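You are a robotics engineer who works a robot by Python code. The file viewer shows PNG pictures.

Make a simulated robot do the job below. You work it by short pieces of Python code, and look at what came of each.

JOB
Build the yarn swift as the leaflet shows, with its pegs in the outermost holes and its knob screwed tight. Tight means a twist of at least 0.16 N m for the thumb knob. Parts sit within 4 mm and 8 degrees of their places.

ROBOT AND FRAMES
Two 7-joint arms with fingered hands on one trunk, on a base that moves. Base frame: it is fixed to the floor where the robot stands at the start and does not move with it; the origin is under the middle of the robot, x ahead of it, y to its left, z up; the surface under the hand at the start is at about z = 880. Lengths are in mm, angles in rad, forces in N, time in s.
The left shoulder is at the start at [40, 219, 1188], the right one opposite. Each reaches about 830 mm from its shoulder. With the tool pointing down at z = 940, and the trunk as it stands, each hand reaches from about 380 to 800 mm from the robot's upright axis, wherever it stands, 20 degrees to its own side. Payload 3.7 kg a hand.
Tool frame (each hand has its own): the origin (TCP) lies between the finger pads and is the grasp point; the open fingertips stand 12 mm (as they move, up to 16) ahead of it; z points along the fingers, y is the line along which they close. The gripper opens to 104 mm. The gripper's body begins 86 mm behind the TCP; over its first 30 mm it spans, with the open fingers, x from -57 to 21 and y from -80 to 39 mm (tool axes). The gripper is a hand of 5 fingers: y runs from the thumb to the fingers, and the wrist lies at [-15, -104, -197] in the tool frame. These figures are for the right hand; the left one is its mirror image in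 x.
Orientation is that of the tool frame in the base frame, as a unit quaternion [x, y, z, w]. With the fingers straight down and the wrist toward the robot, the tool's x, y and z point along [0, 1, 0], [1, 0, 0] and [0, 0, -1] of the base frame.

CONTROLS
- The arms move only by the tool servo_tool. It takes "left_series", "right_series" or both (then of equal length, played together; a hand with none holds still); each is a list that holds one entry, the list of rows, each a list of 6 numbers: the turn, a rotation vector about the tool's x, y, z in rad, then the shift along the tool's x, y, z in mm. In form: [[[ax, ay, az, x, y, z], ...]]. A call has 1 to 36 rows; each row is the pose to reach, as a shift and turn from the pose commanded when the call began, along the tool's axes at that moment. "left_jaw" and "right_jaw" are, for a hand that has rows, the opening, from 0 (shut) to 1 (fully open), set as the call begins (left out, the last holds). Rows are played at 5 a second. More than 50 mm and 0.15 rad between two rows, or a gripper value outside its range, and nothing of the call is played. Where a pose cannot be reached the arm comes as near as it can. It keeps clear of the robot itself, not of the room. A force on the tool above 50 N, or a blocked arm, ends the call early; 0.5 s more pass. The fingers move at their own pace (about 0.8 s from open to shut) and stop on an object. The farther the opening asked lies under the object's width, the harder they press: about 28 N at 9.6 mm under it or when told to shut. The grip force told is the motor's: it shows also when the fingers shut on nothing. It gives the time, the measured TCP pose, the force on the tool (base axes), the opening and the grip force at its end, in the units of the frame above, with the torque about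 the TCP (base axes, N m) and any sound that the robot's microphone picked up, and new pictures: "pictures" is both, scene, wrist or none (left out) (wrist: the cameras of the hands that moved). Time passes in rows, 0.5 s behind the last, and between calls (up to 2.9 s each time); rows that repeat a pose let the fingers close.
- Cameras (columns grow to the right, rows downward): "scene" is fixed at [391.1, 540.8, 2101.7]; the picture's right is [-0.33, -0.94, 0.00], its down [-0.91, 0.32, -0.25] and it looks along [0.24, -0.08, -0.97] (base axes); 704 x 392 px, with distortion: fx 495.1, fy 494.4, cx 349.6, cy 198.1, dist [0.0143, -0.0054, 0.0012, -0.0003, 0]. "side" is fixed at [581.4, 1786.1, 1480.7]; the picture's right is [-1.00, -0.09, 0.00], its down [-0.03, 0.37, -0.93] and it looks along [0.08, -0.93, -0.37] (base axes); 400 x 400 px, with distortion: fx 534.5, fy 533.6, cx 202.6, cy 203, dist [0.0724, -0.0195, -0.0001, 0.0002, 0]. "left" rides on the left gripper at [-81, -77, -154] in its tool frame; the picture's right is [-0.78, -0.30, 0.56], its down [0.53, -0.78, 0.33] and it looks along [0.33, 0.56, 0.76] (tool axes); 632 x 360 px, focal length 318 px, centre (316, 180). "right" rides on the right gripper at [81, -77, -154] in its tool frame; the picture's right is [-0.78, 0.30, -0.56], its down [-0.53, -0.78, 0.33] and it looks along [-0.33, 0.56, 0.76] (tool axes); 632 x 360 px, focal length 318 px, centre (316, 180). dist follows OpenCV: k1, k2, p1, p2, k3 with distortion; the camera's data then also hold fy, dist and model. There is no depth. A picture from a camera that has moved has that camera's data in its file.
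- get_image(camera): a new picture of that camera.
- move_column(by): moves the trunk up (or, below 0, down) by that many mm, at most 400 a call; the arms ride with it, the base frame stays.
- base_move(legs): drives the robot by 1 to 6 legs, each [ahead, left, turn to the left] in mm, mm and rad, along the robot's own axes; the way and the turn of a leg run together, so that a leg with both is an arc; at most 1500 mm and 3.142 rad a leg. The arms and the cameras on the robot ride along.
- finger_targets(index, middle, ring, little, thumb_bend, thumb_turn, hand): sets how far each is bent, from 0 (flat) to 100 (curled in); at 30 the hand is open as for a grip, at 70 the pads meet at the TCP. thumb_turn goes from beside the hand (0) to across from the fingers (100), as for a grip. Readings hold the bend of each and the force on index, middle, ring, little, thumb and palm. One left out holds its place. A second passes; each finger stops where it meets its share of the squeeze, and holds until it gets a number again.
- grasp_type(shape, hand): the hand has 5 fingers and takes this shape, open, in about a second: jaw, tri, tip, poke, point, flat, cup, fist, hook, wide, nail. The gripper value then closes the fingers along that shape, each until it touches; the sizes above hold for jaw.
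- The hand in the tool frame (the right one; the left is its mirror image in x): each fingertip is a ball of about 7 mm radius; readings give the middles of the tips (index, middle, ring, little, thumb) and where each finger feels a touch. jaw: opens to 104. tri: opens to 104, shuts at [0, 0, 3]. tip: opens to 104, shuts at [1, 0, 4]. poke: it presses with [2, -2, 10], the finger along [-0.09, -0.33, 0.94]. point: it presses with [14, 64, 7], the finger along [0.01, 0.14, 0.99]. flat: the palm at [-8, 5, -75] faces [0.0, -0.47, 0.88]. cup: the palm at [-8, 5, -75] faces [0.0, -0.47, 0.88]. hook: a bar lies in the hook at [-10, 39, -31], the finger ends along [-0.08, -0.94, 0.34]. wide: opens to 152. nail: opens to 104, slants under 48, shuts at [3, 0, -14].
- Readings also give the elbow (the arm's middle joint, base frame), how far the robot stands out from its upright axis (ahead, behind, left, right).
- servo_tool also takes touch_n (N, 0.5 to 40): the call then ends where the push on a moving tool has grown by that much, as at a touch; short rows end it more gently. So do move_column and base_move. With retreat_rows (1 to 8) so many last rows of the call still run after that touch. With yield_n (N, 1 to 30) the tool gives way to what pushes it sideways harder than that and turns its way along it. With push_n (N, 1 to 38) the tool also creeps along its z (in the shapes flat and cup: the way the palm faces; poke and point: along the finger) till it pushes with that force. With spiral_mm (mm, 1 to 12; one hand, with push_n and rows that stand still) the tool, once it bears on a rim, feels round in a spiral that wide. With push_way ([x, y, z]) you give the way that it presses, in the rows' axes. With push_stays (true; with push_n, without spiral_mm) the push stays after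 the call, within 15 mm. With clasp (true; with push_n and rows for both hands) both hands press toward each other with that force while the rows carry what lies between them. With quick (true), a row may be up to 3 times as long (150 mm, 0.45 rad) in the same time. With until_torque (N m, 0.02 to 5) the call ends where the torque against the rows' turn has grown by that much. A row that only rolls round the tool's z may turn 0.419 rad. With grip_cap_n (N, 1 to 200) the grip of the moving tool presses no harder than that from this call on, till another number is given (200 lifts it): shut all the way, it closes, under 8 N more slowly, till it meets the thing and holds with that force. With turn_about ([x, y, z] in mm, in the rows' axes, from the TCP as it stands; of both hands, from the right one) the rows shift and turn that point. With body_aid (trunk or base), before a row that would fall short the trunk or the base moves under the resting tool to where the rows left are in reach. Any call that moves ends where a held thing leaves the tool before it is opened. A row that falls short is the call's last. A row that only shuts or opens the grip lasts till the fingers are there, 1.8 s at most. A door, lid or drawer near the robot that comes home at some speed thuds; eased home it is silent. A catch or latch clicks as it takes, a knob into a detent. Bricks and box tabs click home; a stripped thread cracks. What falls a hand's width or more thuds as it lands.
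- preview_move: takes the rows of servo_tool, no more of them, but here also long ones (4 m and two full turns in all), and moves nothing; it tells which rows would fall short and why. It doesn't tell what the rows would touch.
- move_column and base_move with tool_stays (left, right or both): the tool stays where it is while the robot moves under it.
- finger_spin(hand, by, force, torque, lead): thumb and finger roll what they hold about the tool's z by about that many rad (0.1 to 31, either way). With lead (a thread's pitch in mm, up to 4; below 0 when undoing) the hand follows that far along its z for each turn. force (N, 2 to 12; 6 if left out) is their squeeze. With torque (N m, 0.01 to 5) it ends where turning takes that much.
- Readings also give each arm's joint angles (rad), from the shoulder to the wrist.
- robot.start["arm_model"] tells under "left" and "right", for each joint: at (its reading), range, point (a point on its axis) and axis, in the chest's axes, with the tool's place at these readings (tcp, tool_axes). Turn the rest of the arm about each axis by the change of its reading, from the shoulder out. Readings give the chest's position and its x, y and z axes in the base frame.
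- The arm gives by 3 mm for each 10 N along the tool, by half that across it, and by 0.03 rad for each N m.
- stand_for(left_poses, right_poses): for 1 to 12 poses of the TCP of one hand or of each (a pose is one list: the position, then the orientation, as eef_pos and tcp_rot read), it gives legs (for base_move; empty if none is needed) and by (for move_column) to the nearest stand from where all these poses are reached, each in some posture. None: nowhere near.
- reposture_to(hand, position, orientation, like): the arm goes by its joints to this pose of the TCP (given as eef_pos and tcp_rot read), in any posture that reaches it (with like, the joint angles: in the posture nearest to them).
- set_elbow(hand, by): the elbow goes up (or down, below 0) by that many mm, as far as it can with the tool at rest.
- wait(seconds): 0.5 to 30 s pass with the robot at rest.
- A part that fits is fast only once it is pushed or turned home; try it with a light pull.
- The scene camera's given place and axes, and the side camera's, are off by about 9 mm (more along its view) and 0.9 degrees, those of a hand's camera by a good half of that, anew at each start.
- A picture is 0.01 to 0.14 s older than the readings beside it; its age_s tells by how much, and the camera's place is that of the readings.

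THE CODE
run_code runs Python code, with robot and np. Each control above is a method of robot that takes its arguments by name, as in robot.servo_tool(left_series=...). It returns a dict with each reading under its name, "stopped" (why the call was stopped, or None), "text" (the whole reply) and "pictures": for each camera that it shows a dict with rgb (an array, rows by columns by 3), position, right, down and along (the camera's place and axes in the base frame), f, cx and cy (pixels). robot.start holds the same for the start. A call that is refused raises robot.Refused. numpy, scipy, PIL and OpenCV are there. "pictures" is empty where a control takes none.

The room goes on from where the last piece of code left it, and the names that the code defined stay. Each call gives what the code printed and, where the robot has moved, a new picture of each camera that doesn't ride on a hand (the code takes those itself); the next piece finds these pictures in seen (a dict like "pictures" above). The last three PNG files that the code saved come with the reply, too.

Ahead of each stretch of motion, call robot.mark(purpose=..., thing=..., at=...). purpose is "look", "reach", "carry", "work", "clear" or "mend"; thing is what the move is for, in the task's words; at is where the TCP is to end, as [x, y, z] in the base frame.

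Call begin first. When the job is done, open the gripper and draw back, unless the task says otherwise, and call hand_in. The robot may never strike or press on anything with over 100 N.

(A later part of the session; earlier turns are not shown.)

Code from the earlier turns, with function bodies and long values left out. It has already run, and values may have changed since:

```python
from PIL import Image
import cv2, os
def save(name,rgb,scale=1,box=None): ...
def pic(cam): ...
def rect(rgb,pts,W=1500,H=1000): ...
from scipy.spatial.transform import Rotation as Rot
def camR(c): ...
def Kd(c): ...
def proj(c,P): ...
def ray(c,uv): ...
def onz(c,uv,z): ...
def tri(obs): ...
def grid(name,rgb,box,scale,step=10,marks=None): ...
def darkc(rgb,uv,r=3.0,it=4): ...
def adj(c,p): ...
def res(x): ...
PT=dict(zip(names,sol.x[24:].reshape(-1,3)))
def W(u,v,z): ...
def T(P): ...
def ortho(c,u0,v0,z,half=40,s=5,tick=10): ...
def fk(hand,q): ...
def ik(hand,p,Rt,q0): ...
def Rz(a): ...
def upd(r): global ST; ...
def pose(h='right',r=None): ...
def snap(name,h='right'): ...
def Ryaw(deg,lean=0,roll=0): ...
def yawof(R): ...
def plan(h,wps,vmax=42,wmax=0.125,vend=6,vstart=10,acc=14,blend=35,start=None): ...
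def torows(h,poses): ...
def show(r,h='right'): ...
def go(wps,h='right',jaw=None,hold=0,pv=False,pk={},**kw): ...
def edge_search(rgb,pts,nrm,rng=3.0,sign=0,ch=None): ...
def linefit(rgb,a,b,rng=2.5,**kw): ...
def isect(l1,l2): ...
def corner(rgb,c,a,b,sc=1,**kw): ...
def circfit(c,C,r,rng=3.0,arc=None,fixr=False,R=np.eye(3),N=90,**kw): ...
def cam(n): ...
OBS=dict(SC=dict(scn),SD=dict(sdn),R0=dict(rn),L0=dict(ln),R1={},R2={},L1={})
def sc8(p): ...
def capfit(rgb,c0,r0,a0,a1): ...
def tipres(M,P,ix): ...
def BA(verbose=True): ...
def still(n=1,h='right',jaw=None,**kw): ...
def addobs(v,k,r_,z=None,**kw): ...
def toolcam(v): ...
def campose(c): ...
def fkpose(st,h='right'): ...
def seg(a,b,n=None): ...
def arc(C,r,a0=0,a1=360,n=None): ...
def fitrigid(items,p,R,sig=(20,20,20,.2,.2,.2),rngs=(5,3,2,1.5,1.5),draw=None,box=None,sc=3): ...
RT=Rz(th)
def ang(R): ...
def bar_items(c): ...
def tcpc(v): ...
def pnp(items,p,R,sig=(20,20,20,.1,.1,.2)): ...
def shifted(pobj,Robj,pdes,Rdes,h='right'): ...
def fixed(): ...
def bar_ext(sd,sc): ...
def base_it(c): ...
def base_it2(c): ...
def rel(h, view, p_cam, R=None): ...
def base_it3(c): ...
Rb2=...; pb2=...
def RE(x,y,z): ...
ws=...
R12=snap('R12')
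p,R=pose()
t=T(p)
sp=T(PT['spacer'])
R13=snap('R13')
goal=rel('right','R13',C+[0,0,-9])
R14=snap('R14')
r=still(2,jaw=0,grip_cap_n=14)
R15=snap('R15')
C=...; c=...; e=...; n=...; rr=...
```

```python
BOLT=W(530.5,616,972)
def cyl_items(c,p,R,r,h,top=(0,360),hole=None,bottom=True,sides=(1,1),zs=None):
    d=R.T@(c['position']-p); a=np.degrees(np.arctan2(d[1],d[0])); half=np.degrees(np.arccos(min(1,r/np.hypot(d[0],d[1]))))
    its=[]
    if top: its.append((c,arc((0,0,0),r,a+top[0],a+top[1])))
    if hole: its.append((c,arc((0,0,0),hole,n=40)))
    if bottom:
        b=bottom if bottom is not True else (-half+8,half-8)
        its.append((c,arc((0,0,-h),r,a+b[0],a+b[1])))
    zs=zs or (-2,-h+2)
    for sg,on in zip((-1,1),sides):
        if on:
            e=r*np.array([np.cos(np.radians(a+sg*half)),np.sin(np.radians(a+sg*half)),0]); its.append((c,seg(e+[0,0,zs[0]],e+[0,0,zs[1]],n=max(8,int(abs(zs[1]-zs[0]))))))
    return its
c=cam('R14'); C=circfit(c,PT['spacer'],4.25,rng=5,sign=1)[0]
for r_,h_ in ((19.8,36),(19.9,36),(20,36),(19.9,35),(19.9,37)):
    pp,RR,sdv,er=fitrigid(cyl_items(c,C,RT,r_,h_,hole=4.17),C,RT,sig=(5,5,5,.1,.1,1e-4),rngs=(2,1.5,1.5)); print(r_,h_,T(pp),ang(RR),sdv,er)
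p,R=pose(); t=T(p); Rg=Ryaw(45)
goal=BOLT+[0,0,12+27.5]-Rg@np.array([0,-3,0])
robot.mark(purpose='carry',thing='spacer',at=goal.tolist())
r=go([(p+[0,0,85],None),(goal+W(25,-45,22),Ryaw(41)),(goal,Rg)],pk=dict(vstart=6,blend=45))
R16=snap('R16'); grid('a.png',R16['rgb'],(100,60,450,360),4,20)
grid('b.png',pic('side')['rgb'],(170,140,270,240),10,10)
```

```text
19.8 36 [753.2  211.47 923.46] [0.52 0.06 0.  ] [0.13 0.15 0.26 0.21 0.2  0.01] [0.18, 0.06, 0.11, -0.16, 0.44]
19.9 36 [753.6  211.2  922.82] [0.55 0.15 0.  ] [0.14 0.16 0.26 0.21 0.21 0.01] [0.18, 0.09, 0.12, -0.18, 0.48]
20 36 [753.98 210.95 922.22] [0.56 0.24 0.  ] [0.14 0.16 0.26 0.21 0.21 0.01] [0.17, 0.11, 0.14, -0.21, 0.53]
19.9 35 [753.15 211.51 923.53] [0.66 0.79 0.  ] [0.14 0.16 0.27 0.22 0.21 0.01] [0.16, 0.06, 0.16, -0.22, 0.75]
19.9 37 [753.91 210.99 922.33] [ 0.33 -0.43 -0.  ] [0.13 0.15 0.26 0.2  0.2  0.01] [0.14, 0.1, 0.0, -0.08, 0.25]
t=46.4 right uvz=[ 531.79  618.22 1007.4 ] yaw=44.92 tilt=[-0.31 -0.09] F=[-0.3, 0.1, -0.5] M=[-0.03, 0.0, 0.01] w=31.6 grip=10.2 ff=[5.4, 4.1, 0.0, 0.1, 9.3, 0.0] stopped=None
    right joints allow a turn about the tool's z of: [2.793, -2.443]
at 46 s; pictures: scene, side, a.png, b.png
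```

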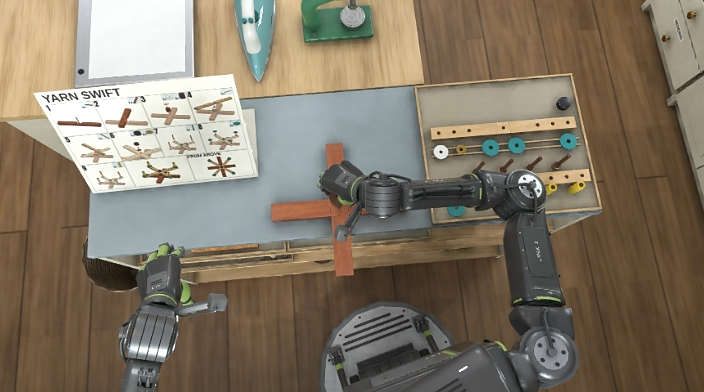

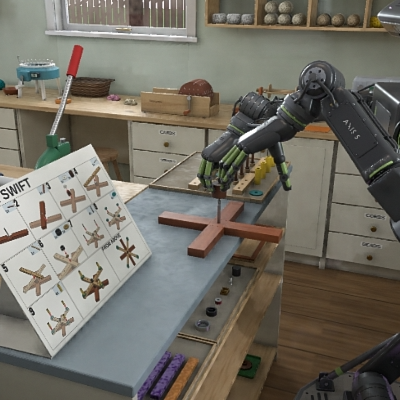

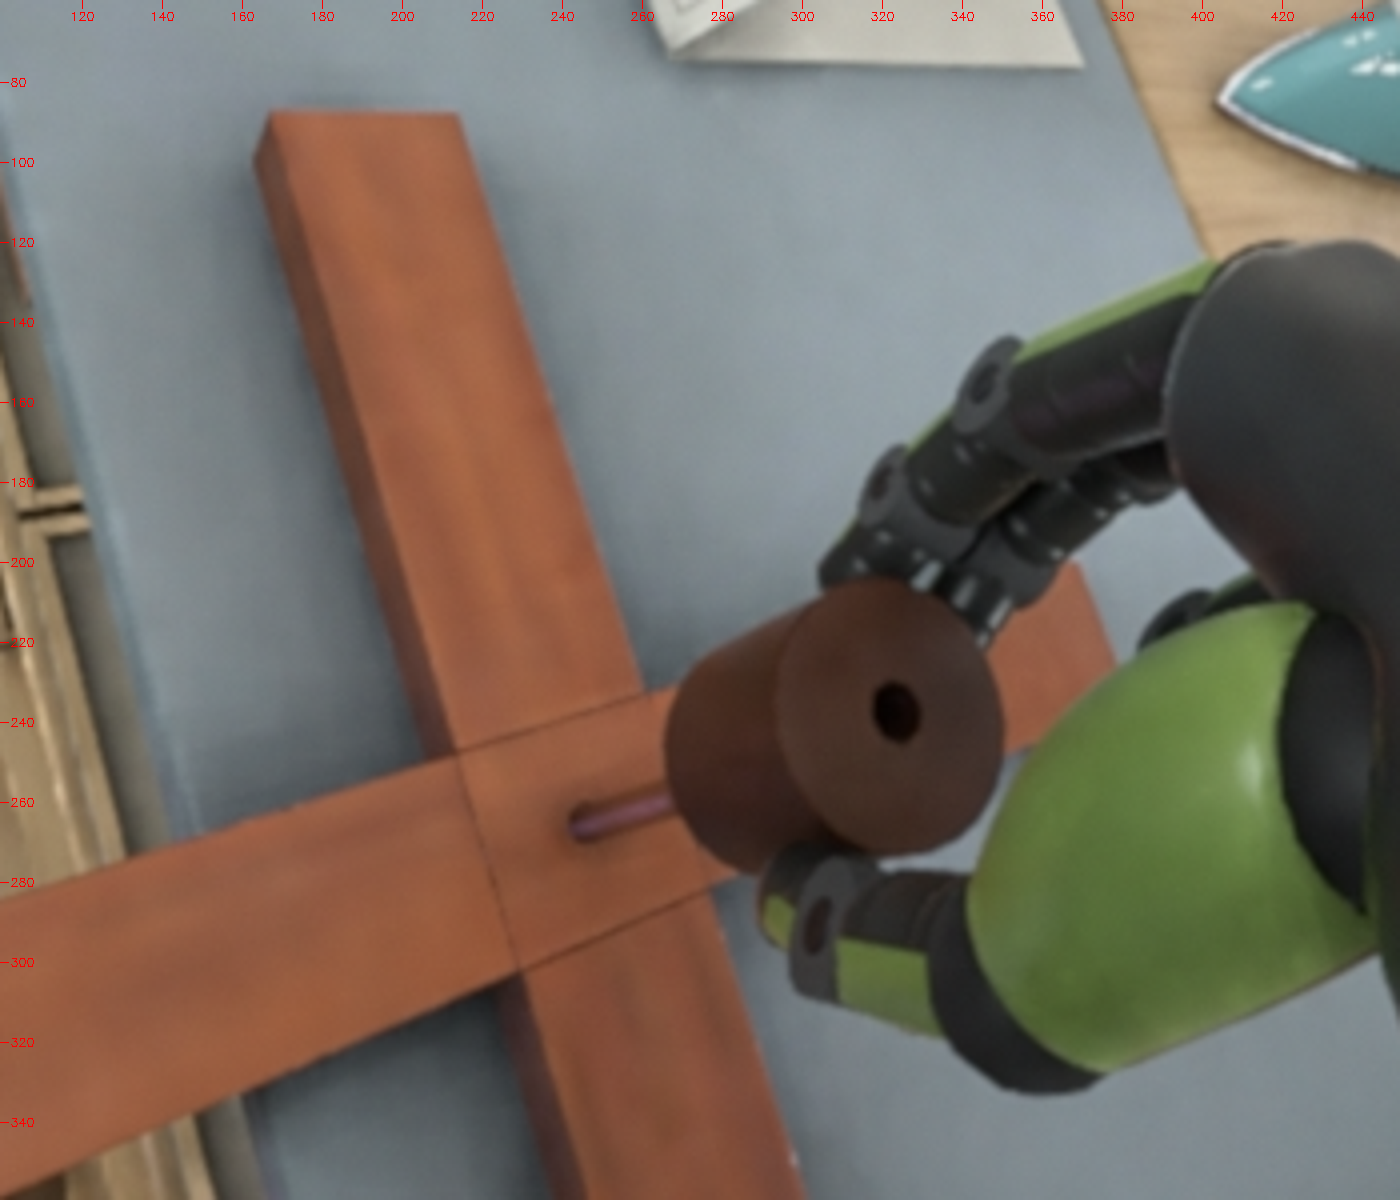

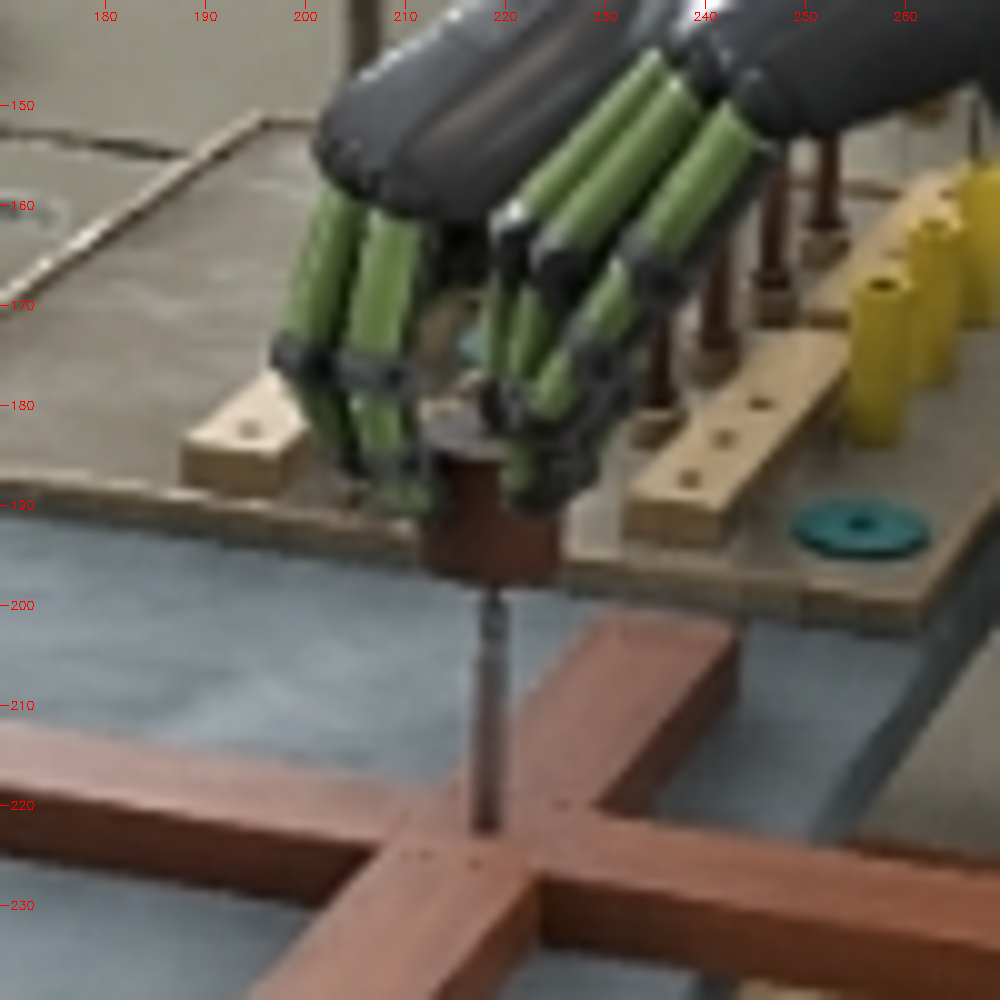

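```python
HANDPOLY=np.array([(298,205),(308,170),(335,135),(400,112),(450,112),(632,230),(632,360),(440,360),(432,310),(375,342),(330,335),(290,320),(280,290),(285,262),(330,262),(345,240),(300,225)],np.float32)
def masked(items,p,R,polys=(),circles=()):
    out=[]
    for it in items:
        c,(X,Tn)=it[0],it[1]; q=proj(c,p+X@R.T); H,Wd=c['rgb'].shape[:2]
        ok=(q[:,0]>4)&(q[:,1]>4)&(q[:,0]<Wd-5)&(q[:,1]<H-5)&(((p+X@R.T)-c['position'])@c['along']>30)
        for P_ in polys: ok&=np.array([cv2.pointPolygonTest(np.float32(P_),(float(a),float(b)),False)<0 for a,b in q])
        for cx,cy,rr in circles: ok&=np.hypot(q[:,0]-cx,q[:,1]-cy)>rr
        if ok.sum()>=4: out.append((c,(X[ok],Tn[ok]))+tuple(it[2:]))
    return out
def cross_items(c,r0=28):
    its=[]
    for k in range(4):
        Q=Rz(k*np.pi/2)
        for a,b in (((r0,22,0),(166,22,0)),((r0,-22,0),(166,-22,0)),((170,-19,0),(170,19,0))): its.append((c,seg(Q@a,Q@b)))
    return its
def fitcross(c,p0,yaw0=0.3,circles=(),polys=None,draw=None,zs=0.3,r0=28):
    R=RE(0,0,yaw0); its=masked(cross_items(c,r0),p0,R,[HANDPOLY] if polys is None else polys,circles)
    p,R,sdv,er=fitrigid(its,p0,R,sig=(20,20,zs,.0005,.0005,.1),rngs=(3,2,1.5,1.5),draw=draw); print('cross',T(p),ang(R),sdv[:3],er); return p,R
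c=cam('R16'); tcv,Rv=tcpc('R16')
pc,Rcx=fitcross(c,W(531,616,902),circles=[(295,245,42),(322,240,42)],draw='a.png')
t14,R14_=tcpc('R15')
def spacer_fit(v,draw=None):
    c=cam(v); tcv,Rv=tcpc(v); p0=tcv+Rv@np.array([-0.1,-3.2,-8.5])
    its=cyl_items(c,p0,RT,19.7,36.5,hole=4.17,top=(-70,300),bottom=(-75,45),sides=(1,0))
    pp,RR,sdv,er=fitrigid(its,p0,RT,sig=(5,5,0.3,.1,.1,1e-4),rngs=(3,2,1.5,1.5),draw=draw,box=(230,170,400,320),sc=7); print(v,T(pp),ang(RR),sdv,er,'tool',Rv.T@(pp-tcv),'bottom',T(pp+RR@[0,0,-36.5])); return pp,RR
spacer_fit('R15'); ps,Rs=spacer_fit('R16','b.png')
```

```text
cross [528.99 614.37 901.39] [-0.    0.01 -0.41] [0.09 0.05 0.16] [0.21, -0.28, 0.02, -0.07, 0.06, 0.35, -0.02]
R15 [748.6  210.83 924.42] [ 0.18 -0.46 -0.  ] [0.11 0.13 0.21 0.19 0.2  0.01] [0.17, 0.01, -0.03, -0.08] tool [-0.16 -3.17 -8.53] bottom [748.89 210.94 887.92]
R16 [ 529.07  616.31 1015.95] [-0.35 -1.41  0.  ] [0.16 0.07 0.21 0.19 0.23 0.01] [0.11, 0.0, -0.0, -0.01] tool [-0.14 -3.07 -8.64] bottom [529.97 616.09 979.46]
at 46 s; pictures: a.png, b.png
```

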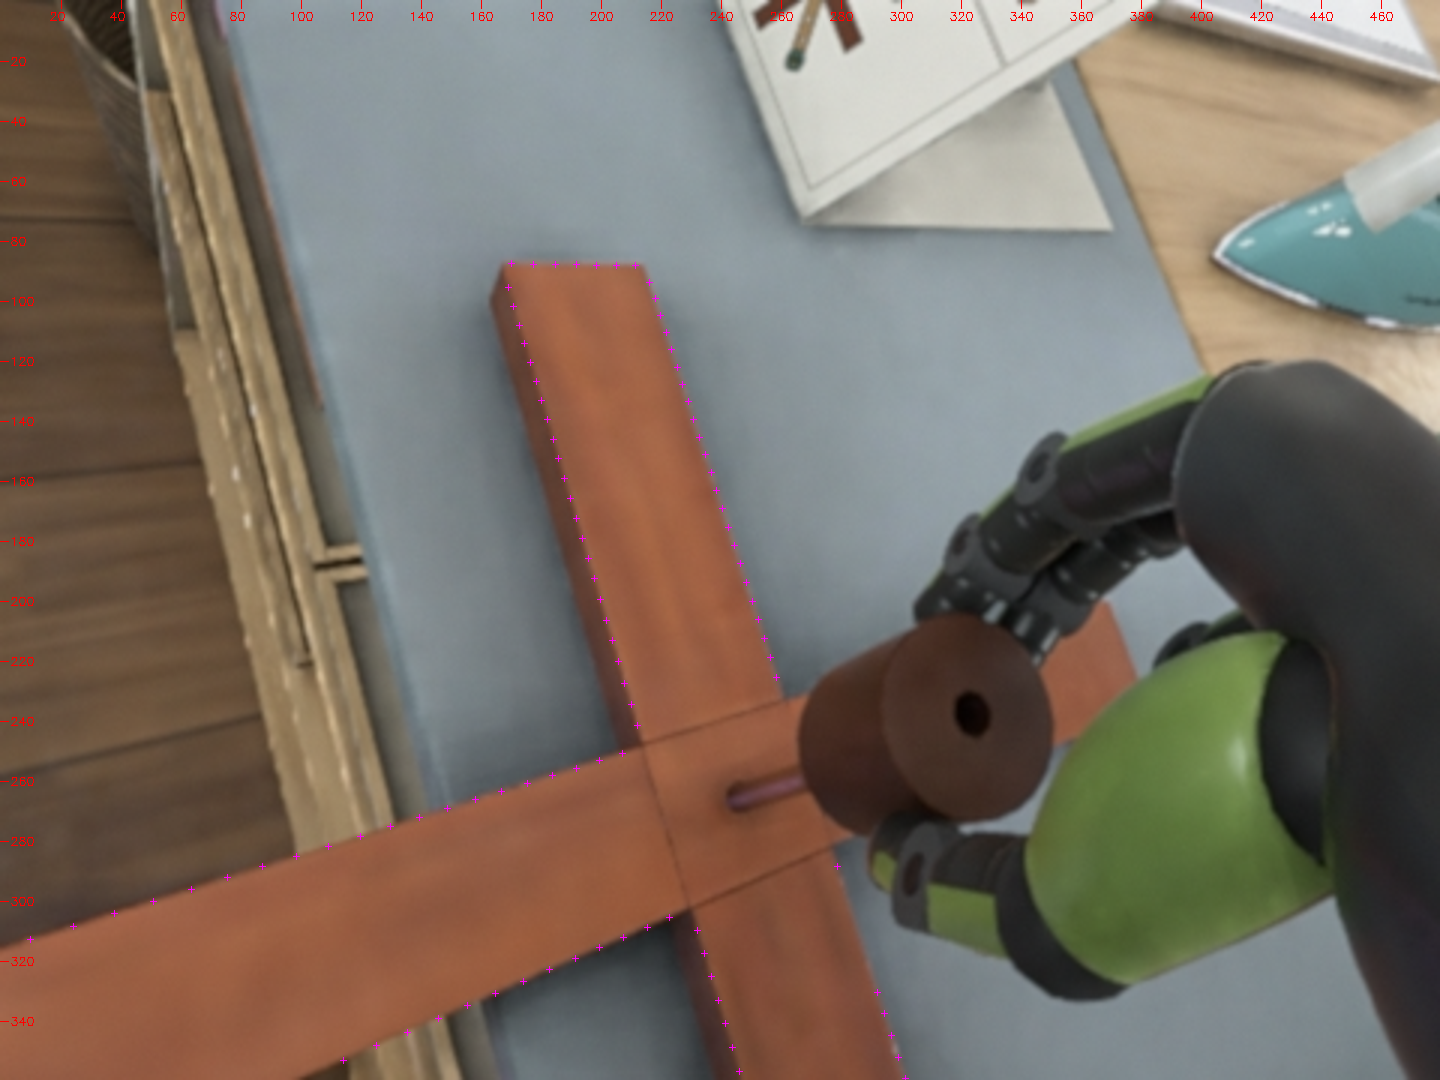

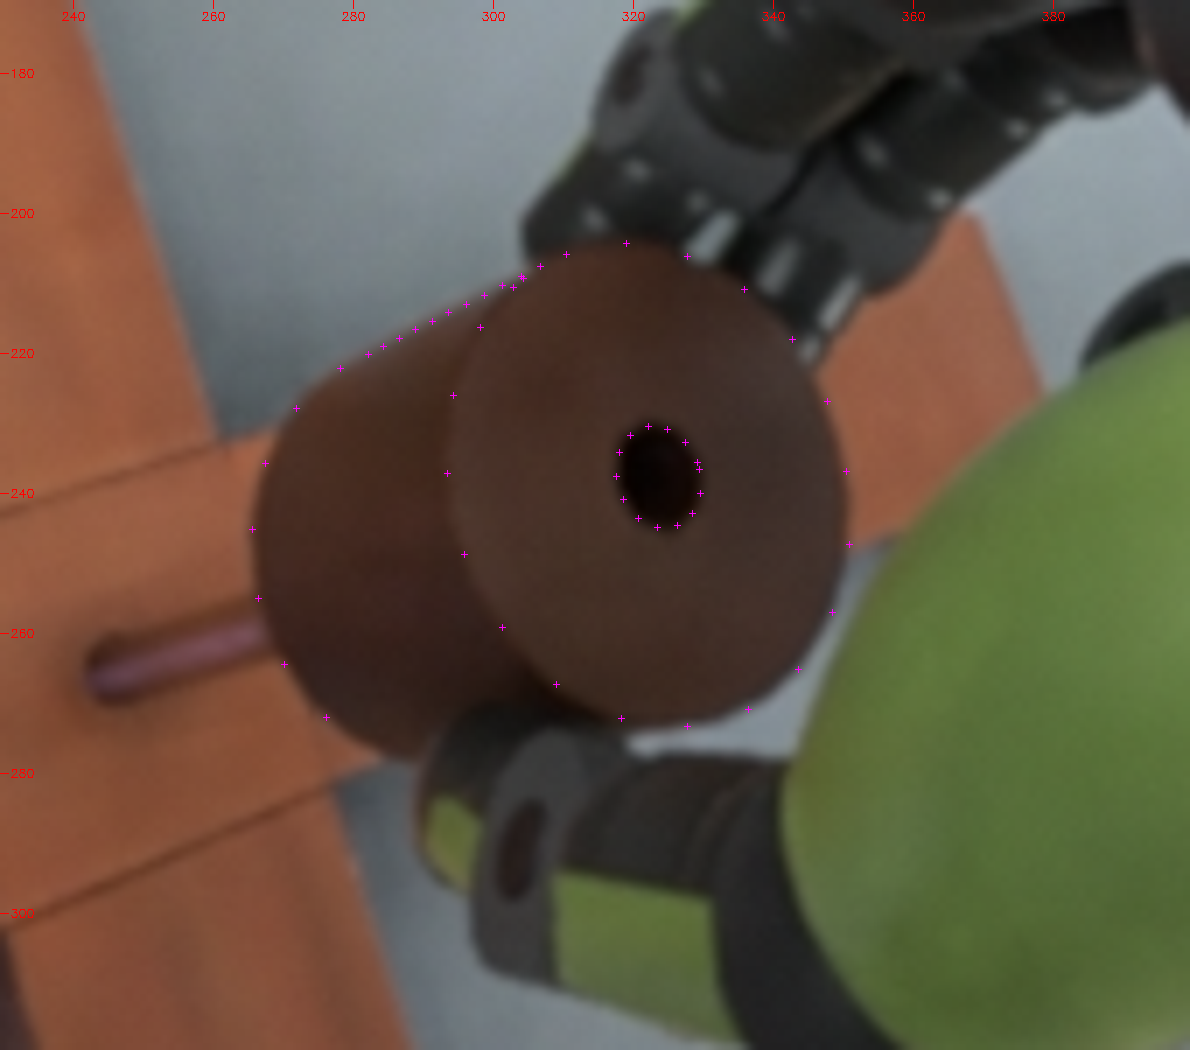

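```python
pbm=ps+Rs@[0,0,-36.5]; Ro=RE(-0.35,-1.1,0); t=T(pc)
ws=[shifted(pbm,Ro,W(t[0]+0.3,t[1],975),RT),shifted(pbm,Ro,W(t[0]+0.3,t[1],960),RT)]
robot.mark(purpose='carry',thing='spacer',at=(ws[1][0]-[0,0,58]).tolist())
r=go(ws,touch_n=2.0,pk=dict(vmax=3,wmax=0.02,vend=3,vstart=2,blend=1))
R17=snap('R17'); grid('a.png',R17['rgb'],(200,150,420,340),6,20)
ps,Rs=spacer_fit('R17'); pc,Rcx=fitcross(cam('R17'),pc,circles=[(295,245,42),(322,240,42)])
```

```text
t=48.3 right uvz=[532.34 614.44 987.1 ] yaw=45.02 tilt=[0.44 0.54] F=[-0.8, 0.3, -0.1] M=[0.04, 0.04, -0.04] w=30.4 grip=10.3 ff=[5.6, 3.5, 0.1, 0.0, 8.9, 0.1] stopped=None
    right joints allow a turn about the tool's z of: [2.793, -2.443]
R17 [529.98 613.95 996.98] [ 0.06 -1.2  -0.  ] [0.17 0.07 0.21 0.19 0.24 0.01] [-0.02, 0.05, -0.02, -0.01] tool [ 0.14 -3.48 -8.46] bottom [530.75 613.99 960.48]
cross [529.73 614.56 901.53] [ 0.03  0.01 -0.48] [0.09 0.05 0.17] [0.24, -0.22, 0.36, -0.04, 0.01, 0.43, 0.07]
at 48 s; pictures: scene, side, a.png
```

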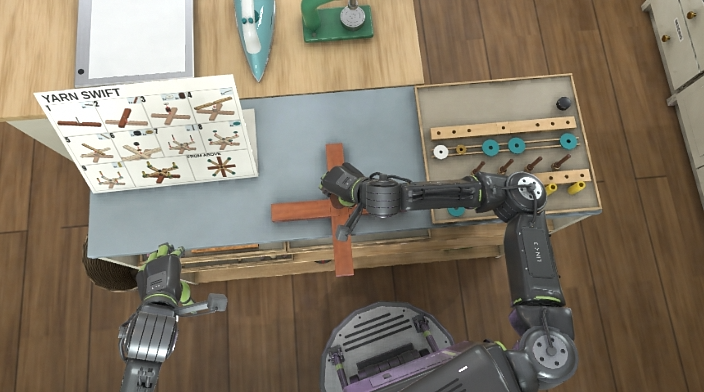

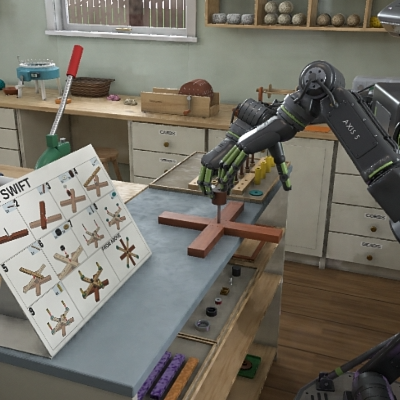

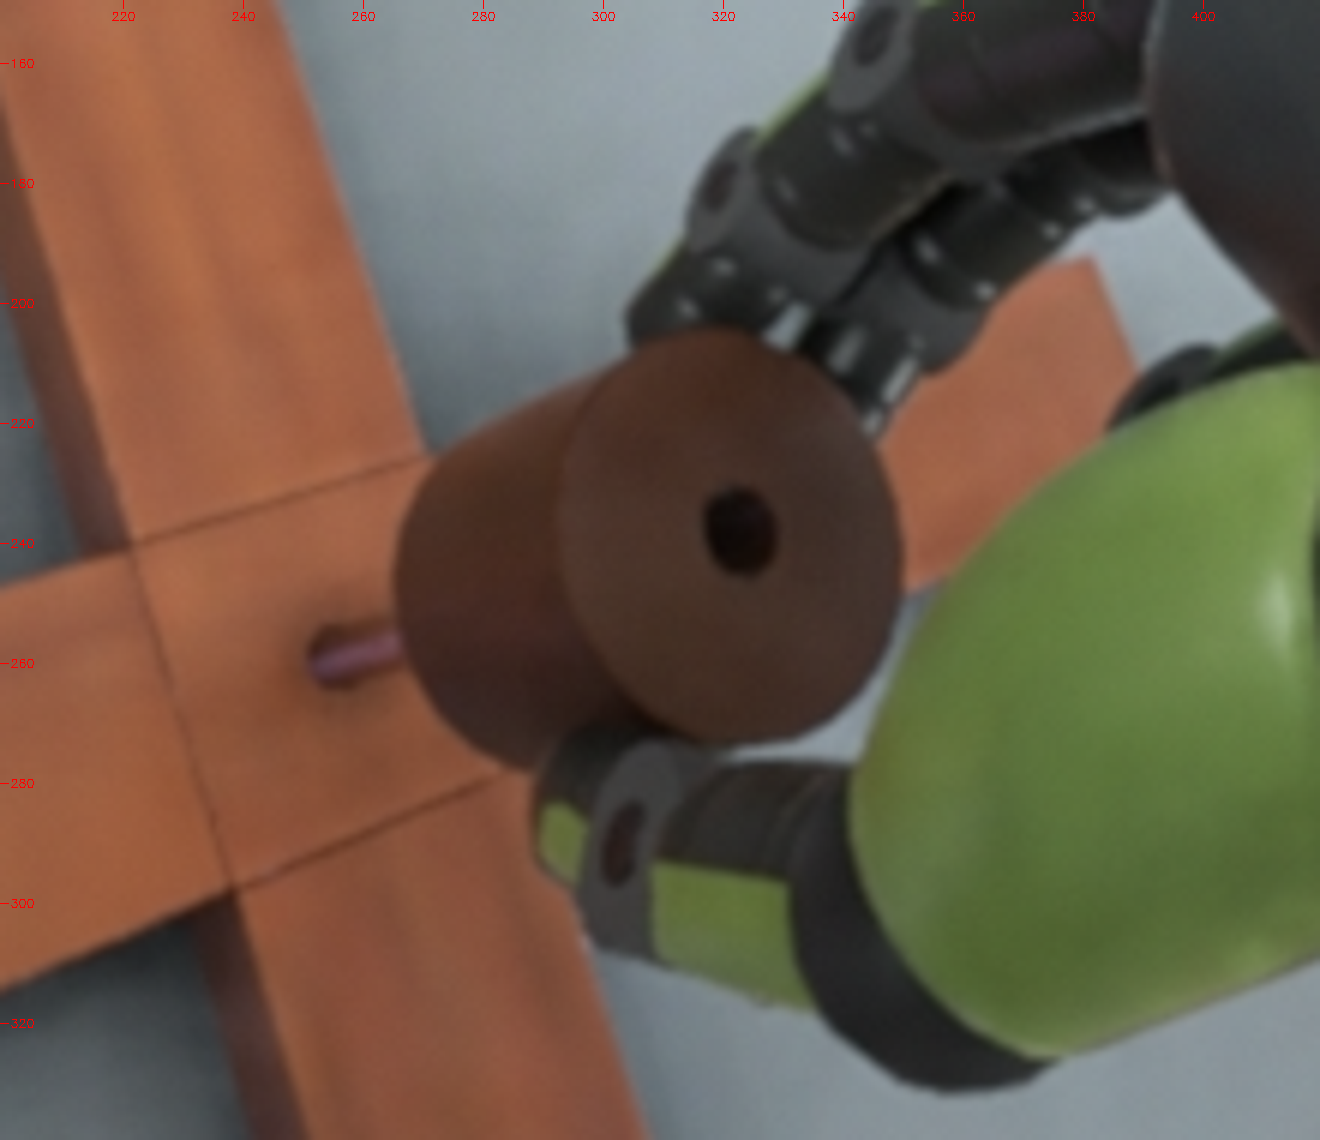

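```python
pbm=ps+Rs@[0,0,-36.5]; t=T(pbm)
ws=[shifted(pbm,RE(0,-0.8,0),W(t[0]-0.6,t[1]+0.3,945),RT),shifted(pbm,RE(0,-0.8,0),W(t[0]-0.6,t[1]+0.3,900),RT)]
r=go(ws,touch_n=4,pk=dict(vmax=5,wmax=0.02,vend=3,vstart=4,blend=1))
R18=snap('R18'); ps,Rs=spacer_fit('R18')
grid('a.png',R18['rgb'],(200,150,420,340),5,20)
if ps[2]<940:
    p,R=pose(); t=T(p); wh=T(PT['white'])
    robot.mark(purpose='clear',thing='spacer',at=(p+[0,0,70]).tolist())
    r=go([(p+[0,0,1],None)],jaw=0.52)
    robot.mark(purpose='reach',thing='white washer',at=W(wh[0],wh[1],901).tolist())
    r=go([(p+[0,0,90],None),(W(wh[0]-10,wh[1]+20,1010),Ryaw(43)),(W(wh[0],wh[1],975),None)],pk=dict(vstart=6))
    r=upd(robot.grasp_type(shape='tip',hand='right')); show(r); print(r['right_fingertips'],r['right_bend'])
    R19=snap('R19'); grid('b.png',R19['rgb'],(100,100,480,360),4,20,marks=proj(cam('R19'),[PT['white']]))
    grid('c.png',pic('side')['rgb'],(160,110,290,240),9,10)
```

```text
t=51.7 right uvz=[532.74 616.91 929.3 ] yaw=44.93 tilt=[1.29 1.11] F=[0.3, -0.4, 0.9] M=[-0.01, -0.02, 0.0] w=31.3 grip=12.3 ff=[7.0, 3.8, 0.0, 0.1, 11.5, 0.0] stopped=stopped in row 13 (right hand): the force on the tool changed by as much as was asked; the commanded pose now lies on the row's line, as far along as the tool got
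    right joints allow a turn about the tool's z of: [2.793, -2.443] | stopped in row 13 (right hand): the force on the tool changed by as much as was asked; the commanded pose now lies on the row's line, as far along as the tool got
R18 [529.89 615.3  938.75] [-0.11 -0.37  0.  ] [0.15 0.07 0.22 0.2  0.21 0.01] [0.25, 0.4, 0.03, -0.14] tool [ 0.7  -3.87 -8.94] bottom [530.12 615.23 902.25]
t=52.4 right uvz=[531.66 615.09 929.1 ] yaw=45.03 tilt=[1.25 1.27] F=[-0.7, 0.2, 0.1] M=[-0.03, -0.03, -0.02] w=37.0 grip=0.0 ff=[0.0, 0.0, 0.0, 0.0, 0.1, 0.1] stopped=None
    right joints allow a turn about the tool's z of: [2.793, -2.443]
t=56.1 right uvz=[653.6  342.11 975.8 ] yaw=43.07 tilt=[-0.27 -0.24] F=[0.1, 0.2, -0.9] M=[-0.01, 0.01, -0.02] w=54.1 grip=0.1 ff=[0.0, 0.0, 0.0, 0.0, 0.0, 0.1] stopped=None
    right joints allow a turn about the tool's z of: [3.142, -1.92]
t=57.0 right uvz=[653.67 342.23 975.9 ] yaw=43.07 tilt=[-0.27 -0.24] F=[0.3, -0.4, -0.3] M=[-0.01, -0.02, -0.01] w=100.1 grip=0.1 ff=[0.0, 0.0, 0.0, 0.0, 0.0, 0.1] stopped=None
[[-0.1, 54.7, 3.0], [-8.4, -3.4, -46.3], [-25.3, -7.0, -55.1], [-37.6, -8.5, -61.3], [-0.2, -59.3, 1.9]] [32.0, 92.0, 95.0, 96.0, 33.0, 97.0]
at 57 s; pictures: scene, side, a.png, b.png, c.png
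```

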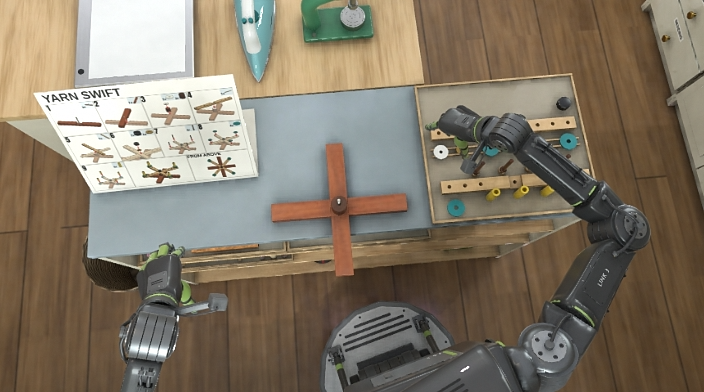

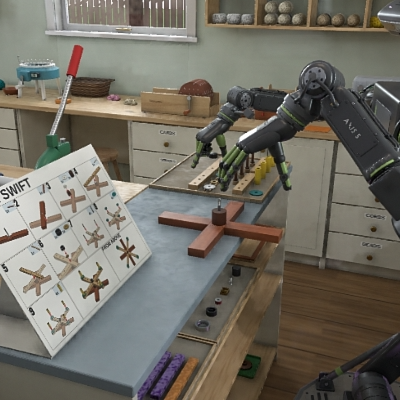

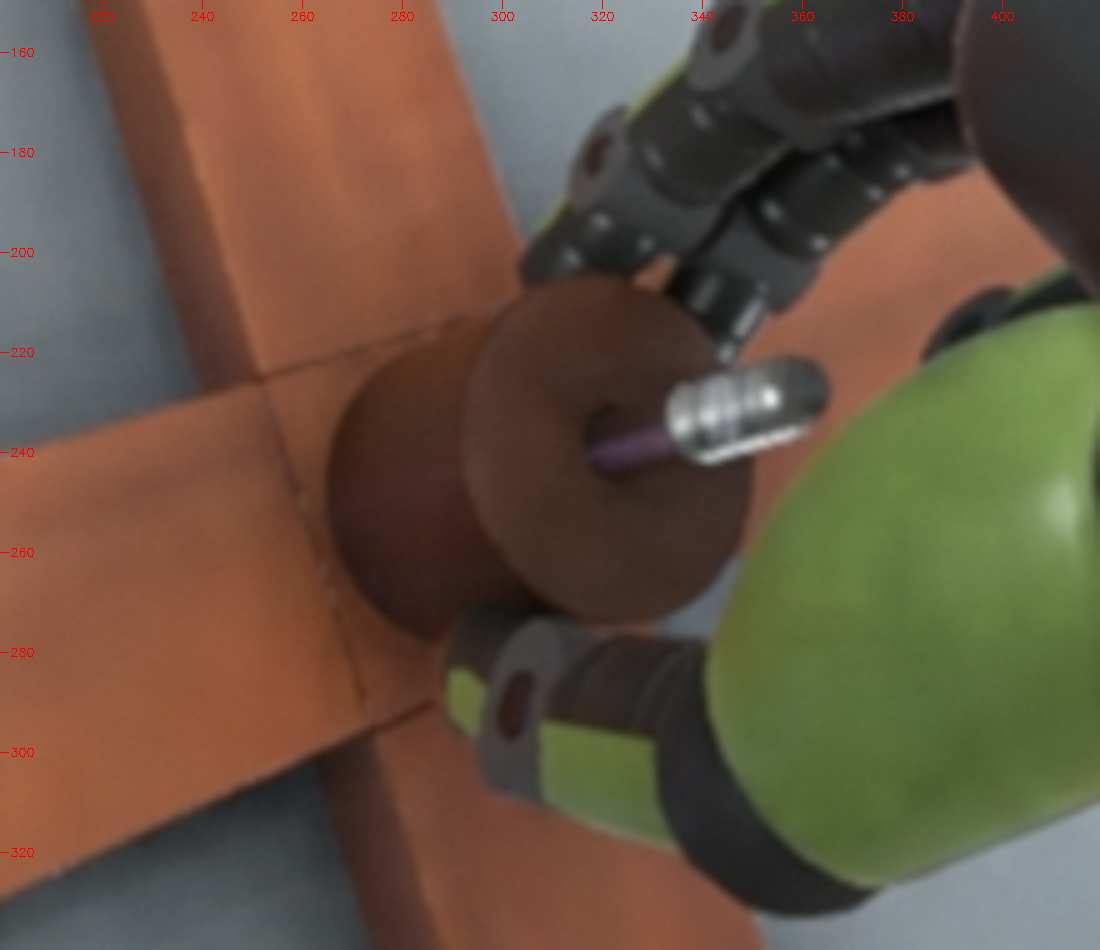

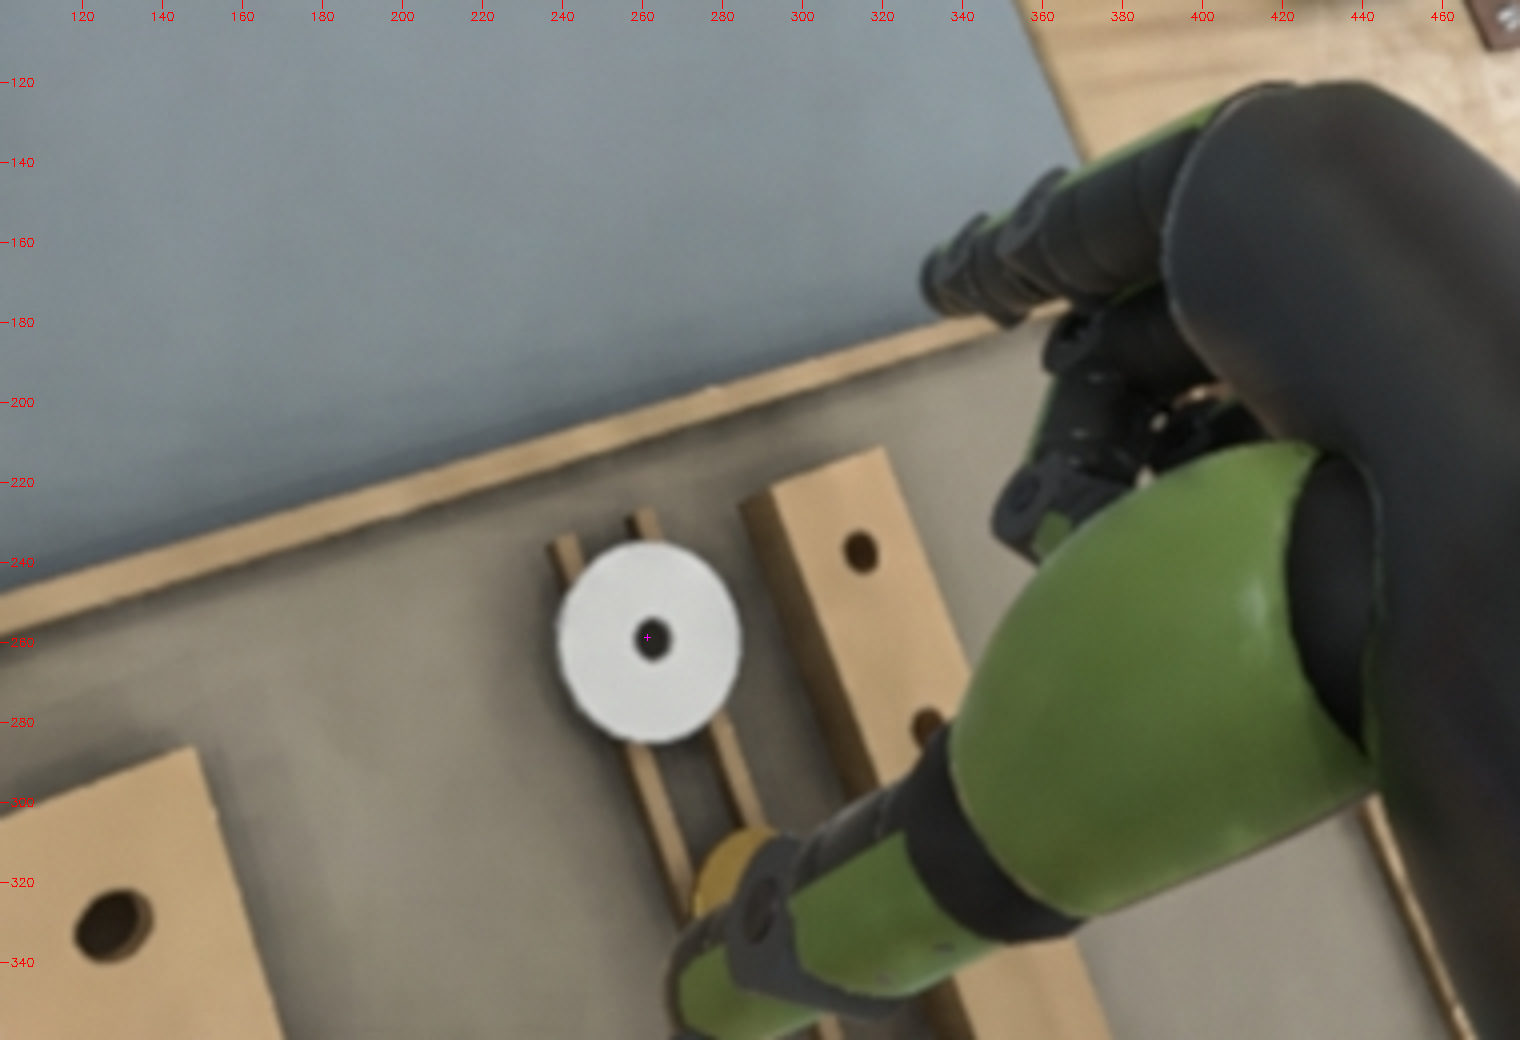

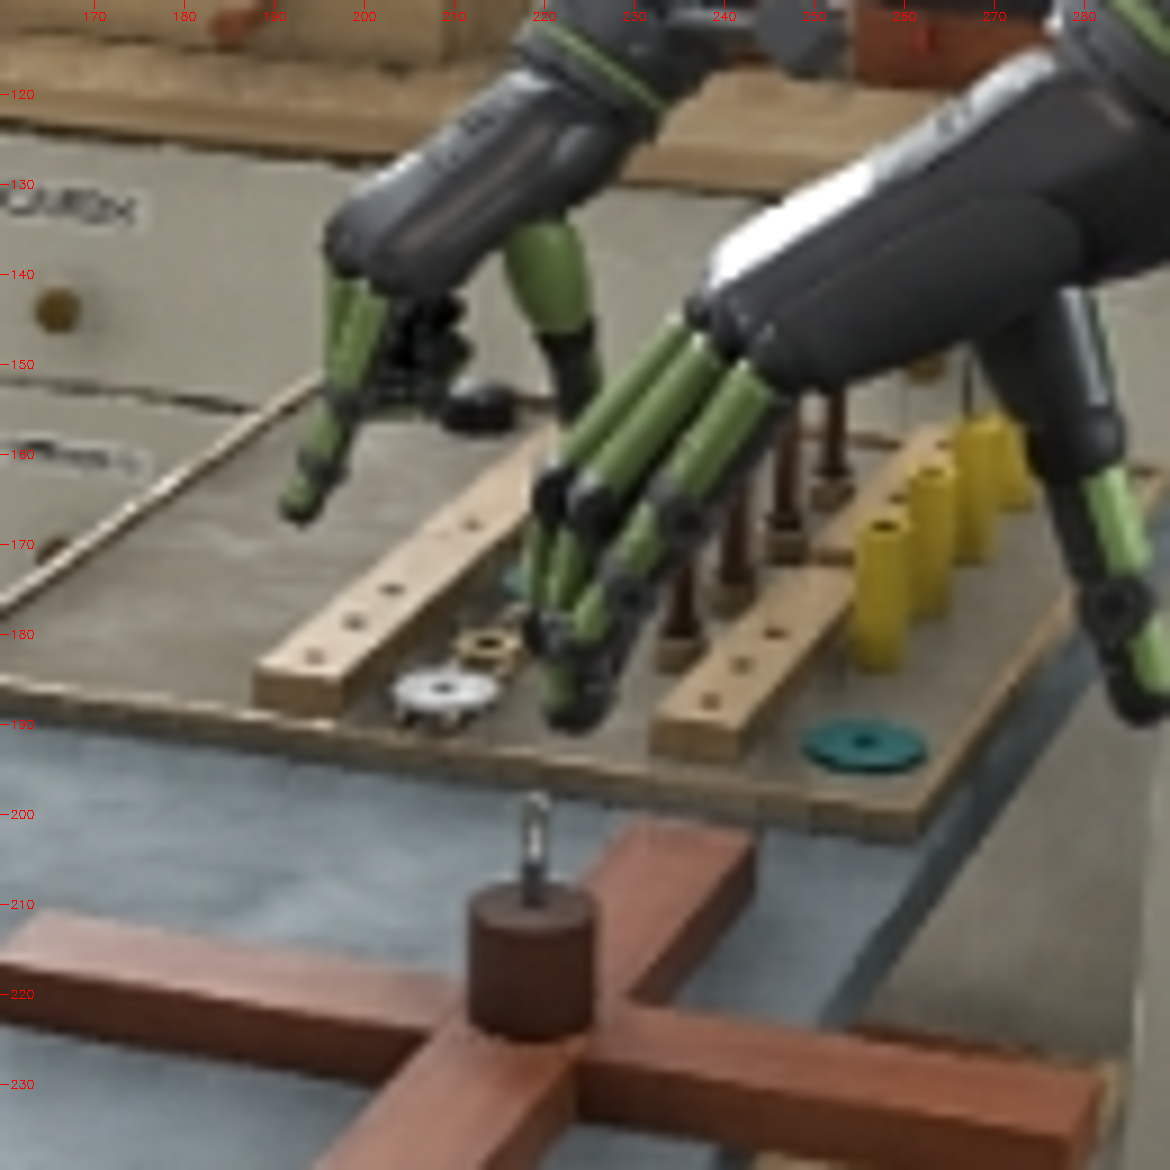

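```python
c=cam('R19'); addobs('R19','white',4.2); addobs('R19','B0',4.8); addobs('R19','A0',4.8)
Cw=onz(c,OBS['R19']['white'],PT['white'][2]); print(T(Cw))
print(circfit(c,Cw,19.5,sign=-1,arc=[(-110,70)])[1:],circfit(c,Cw,19.5,sign=-1)[:2])
t=T(Cw)
Image.fromarray(np.hstack([ortho(c,t[0],t[1],z,half=45,s=5.5,tick=5) for z in (898.5,895,904)])).save('a.png')
BA()
for k in ['white','brass','t1','t2','t3','t4','A0','Ac','B0','Bc','p1','p2','p3','p4','s1','s2','s3','s4']: print(k,T(PT[k]))
```

```text
R19 white [653.18 340.15 898.29] 3.91 0.06 90
R19 B0 [703.61 340.01 904.1 ] 4.49 0.06 90
R19 A0 [556.07 332.86 904.06] 4.82 0.08 90
[653.18 340.15 898.29]
(np.float64(19.29562703893152), 0.0509166138777674, 45) (array([716.81, 168.93, 898.29]), np.float64(19.3926984126614))
scene [-0.19  0.25  0.38] [ 2.18  3.29 -8.23] +- [0.15 0.15 0.07] [3.36 3.43 2.4 ]
side [ 0.09 -0.29 -0.72] [ 0.77  0.16 -1.94] +- [0.1  0.09 0.17] [2.84 3.12 4.7 ]
right [-0.51 -0.27  0.05] [ 0.71 -0.88 -2.33] +- [0.1  0.09 0.09] [0.87 0.91 1.4 ]
left [0.01 0.2  0.36] [ 1.61  0.49 -8.51] +- [0.17 0.23 0.2 ] [2.19 1.69 2.04]
[('SC', 0.14, {}), ('SD', 0.23, {'c1d': [0.2, 1.2]}), ('R0', 0.08, {}), ('L0', 0.14, {}), ('R1', 0.07, {}), ('R2', 0.06, {}), ('L1', 0.07, {}), ('R3', 0.1, {}), ('R4', 0.06, {}), ('R5', 0.11, {}), ('R13', 0.07, {}), ('R19', 0.13, {})]
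extra [array([-0.04, -1.16, -0.46, -0.31,  0.03, -0.43]), array([ 0.08, -0.75, -0.68])]
view dev [2.53 0.21 1.18 1.16 0.22 0.51 0.68 1.19 0.86 1.18]
white [653.03 340.93 898.44]
brass [654.84 287.65 898.4 ]
t1 [652.38 211.46 900.16]
t2 [651.94 143.16 900.18]
t3 [651.56   7.88 900.17]
t4 [503.37 322.03 892.69]
A0 [556.21 333.95 904.46]
Ac [555.88 164.37 895.89]
B0 [702.96 340.81 904.49]
Bc [702.19 170.94 904.49]
p1 [590.09 261.75 973.96]
p2 [589.29 191.33 973.91]
p3 [589.33 121.24 973.91]
p4 [589.56  51.89 973.96]
s1 [522.69 231.37 943.89]
s2 [522.51 161.67 943.89]
s3 [522.25  91.8  943.89]
s4 [521.87  21.83 943.88]
at 57 s; pictures: a.png
```

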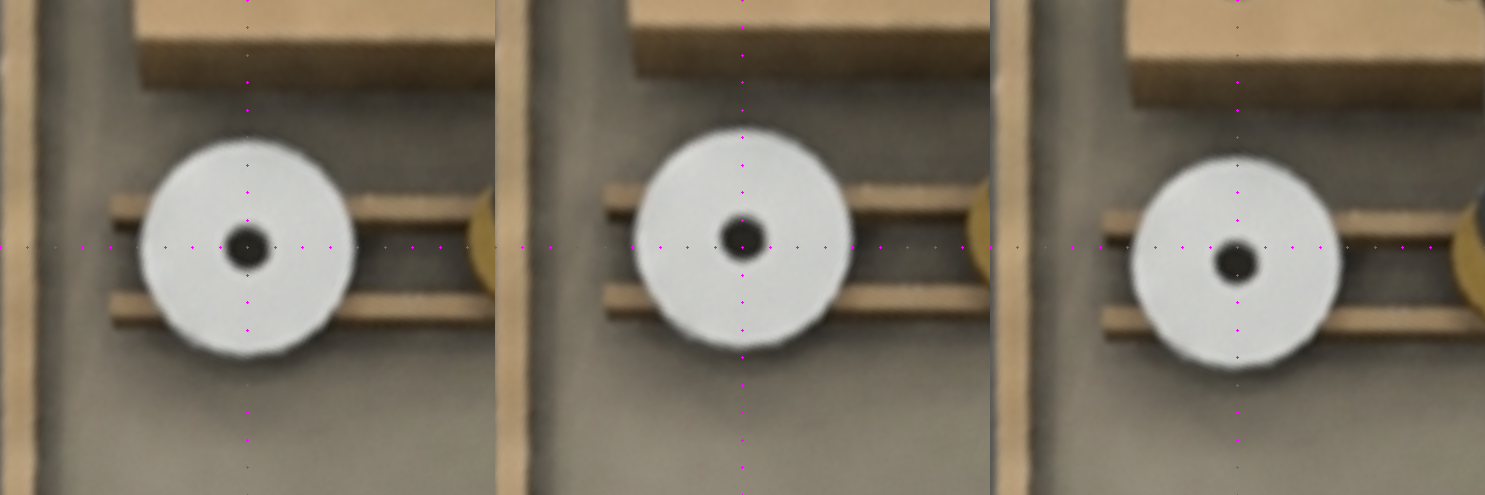

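```python
c=cam('R19'); Cw=onz(c,OBS['R19']['white'],898.4)
goal=rel('right','R19',Cw+[0,0,2.6])
robot.mark(purpose='reach',thing='white washer',at=goal.tolist())
r=go([(goal+[0,0,14],Ryaw(43))],jaw=0.45,pk=dict(vmax=22,vend=6,vstart=8,blend=10))
R20=snap('R20'); c=cam('R20'); tcv,Rv=tcpc('R20')
Cw=circfit(c,Cw,4.0,rng=4,sign=1)[0]; print(T(Cw),'tool',Rv.T@(Cw-tcv),r['right_fingertips'])
goal=rel('right','R20',Cw+[0,0,2.6])
r=go([(goal,None)],touch_n=1.5,pk=dict(vmax=5,vend=2,vstart=4))
R21=snap('R21'); c=cam('R21'); tcv,Rv=tcpc('R21')
Cw=circfit(c,Cw,4.0,rng=4,sign=1)[0]; print(T(Cw),'tool',Rv.T@(Cw-tcv),r['right_fingertips'])
grid('a.png',R21['rgb'],(230,150,420,340),6,20)
```

```text
t=58.5 right uvz=[655.19 337.87 911.9 ] yaw=43.07 tilt=[0.12 0.2 ] F=[-0.1, 0.4, -0.3] M=[0.0, -0.01, -0.01] w=44.1 grip=0.1 ff=[0.0, 0.1, 0.1, 0.0, 0.0, 0.0] stopped=None
    right joints allow a turn about the tool's z of: [3.142, -1.92]
[653.38 341.15 898.4 ] tool [ 0.99 -0.83 12.96] [[-0.2, 26.8, 4.5], [-8.8, -4.0, -46.4], [-24.6, -7.5, -56.2], [-37.6, -8.5, -61.3], [0.1, -30.2, 2.4]]
t=59.5 right uvz=[652.94 338.63 901.4 ] yaw=43.07 tilt=[0.02 0.26] F=[0.3, 0.2, 0.2] M=[-0.01, -0.01, -0.03] w=46.6 grip=0.0 ff=[0.0, 0.1, 0.0, 0.1, 0.0, 0.0] stopped=None
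    right joints allow a turn about the tool's z of: [3.142, -2.094]
[653.18 339.84 898.4 ] tool [-0.19  0.4   3.55] [[-0.7, 30.5, 3.7], [-8.8, -4.0, -46.4], [-25.0, -6.5, -54.6], [-37.6, -8.5, -61.3], [0.1, -31.6, 2.9]]
at 60 s; pictures: scene, side, a.png
```

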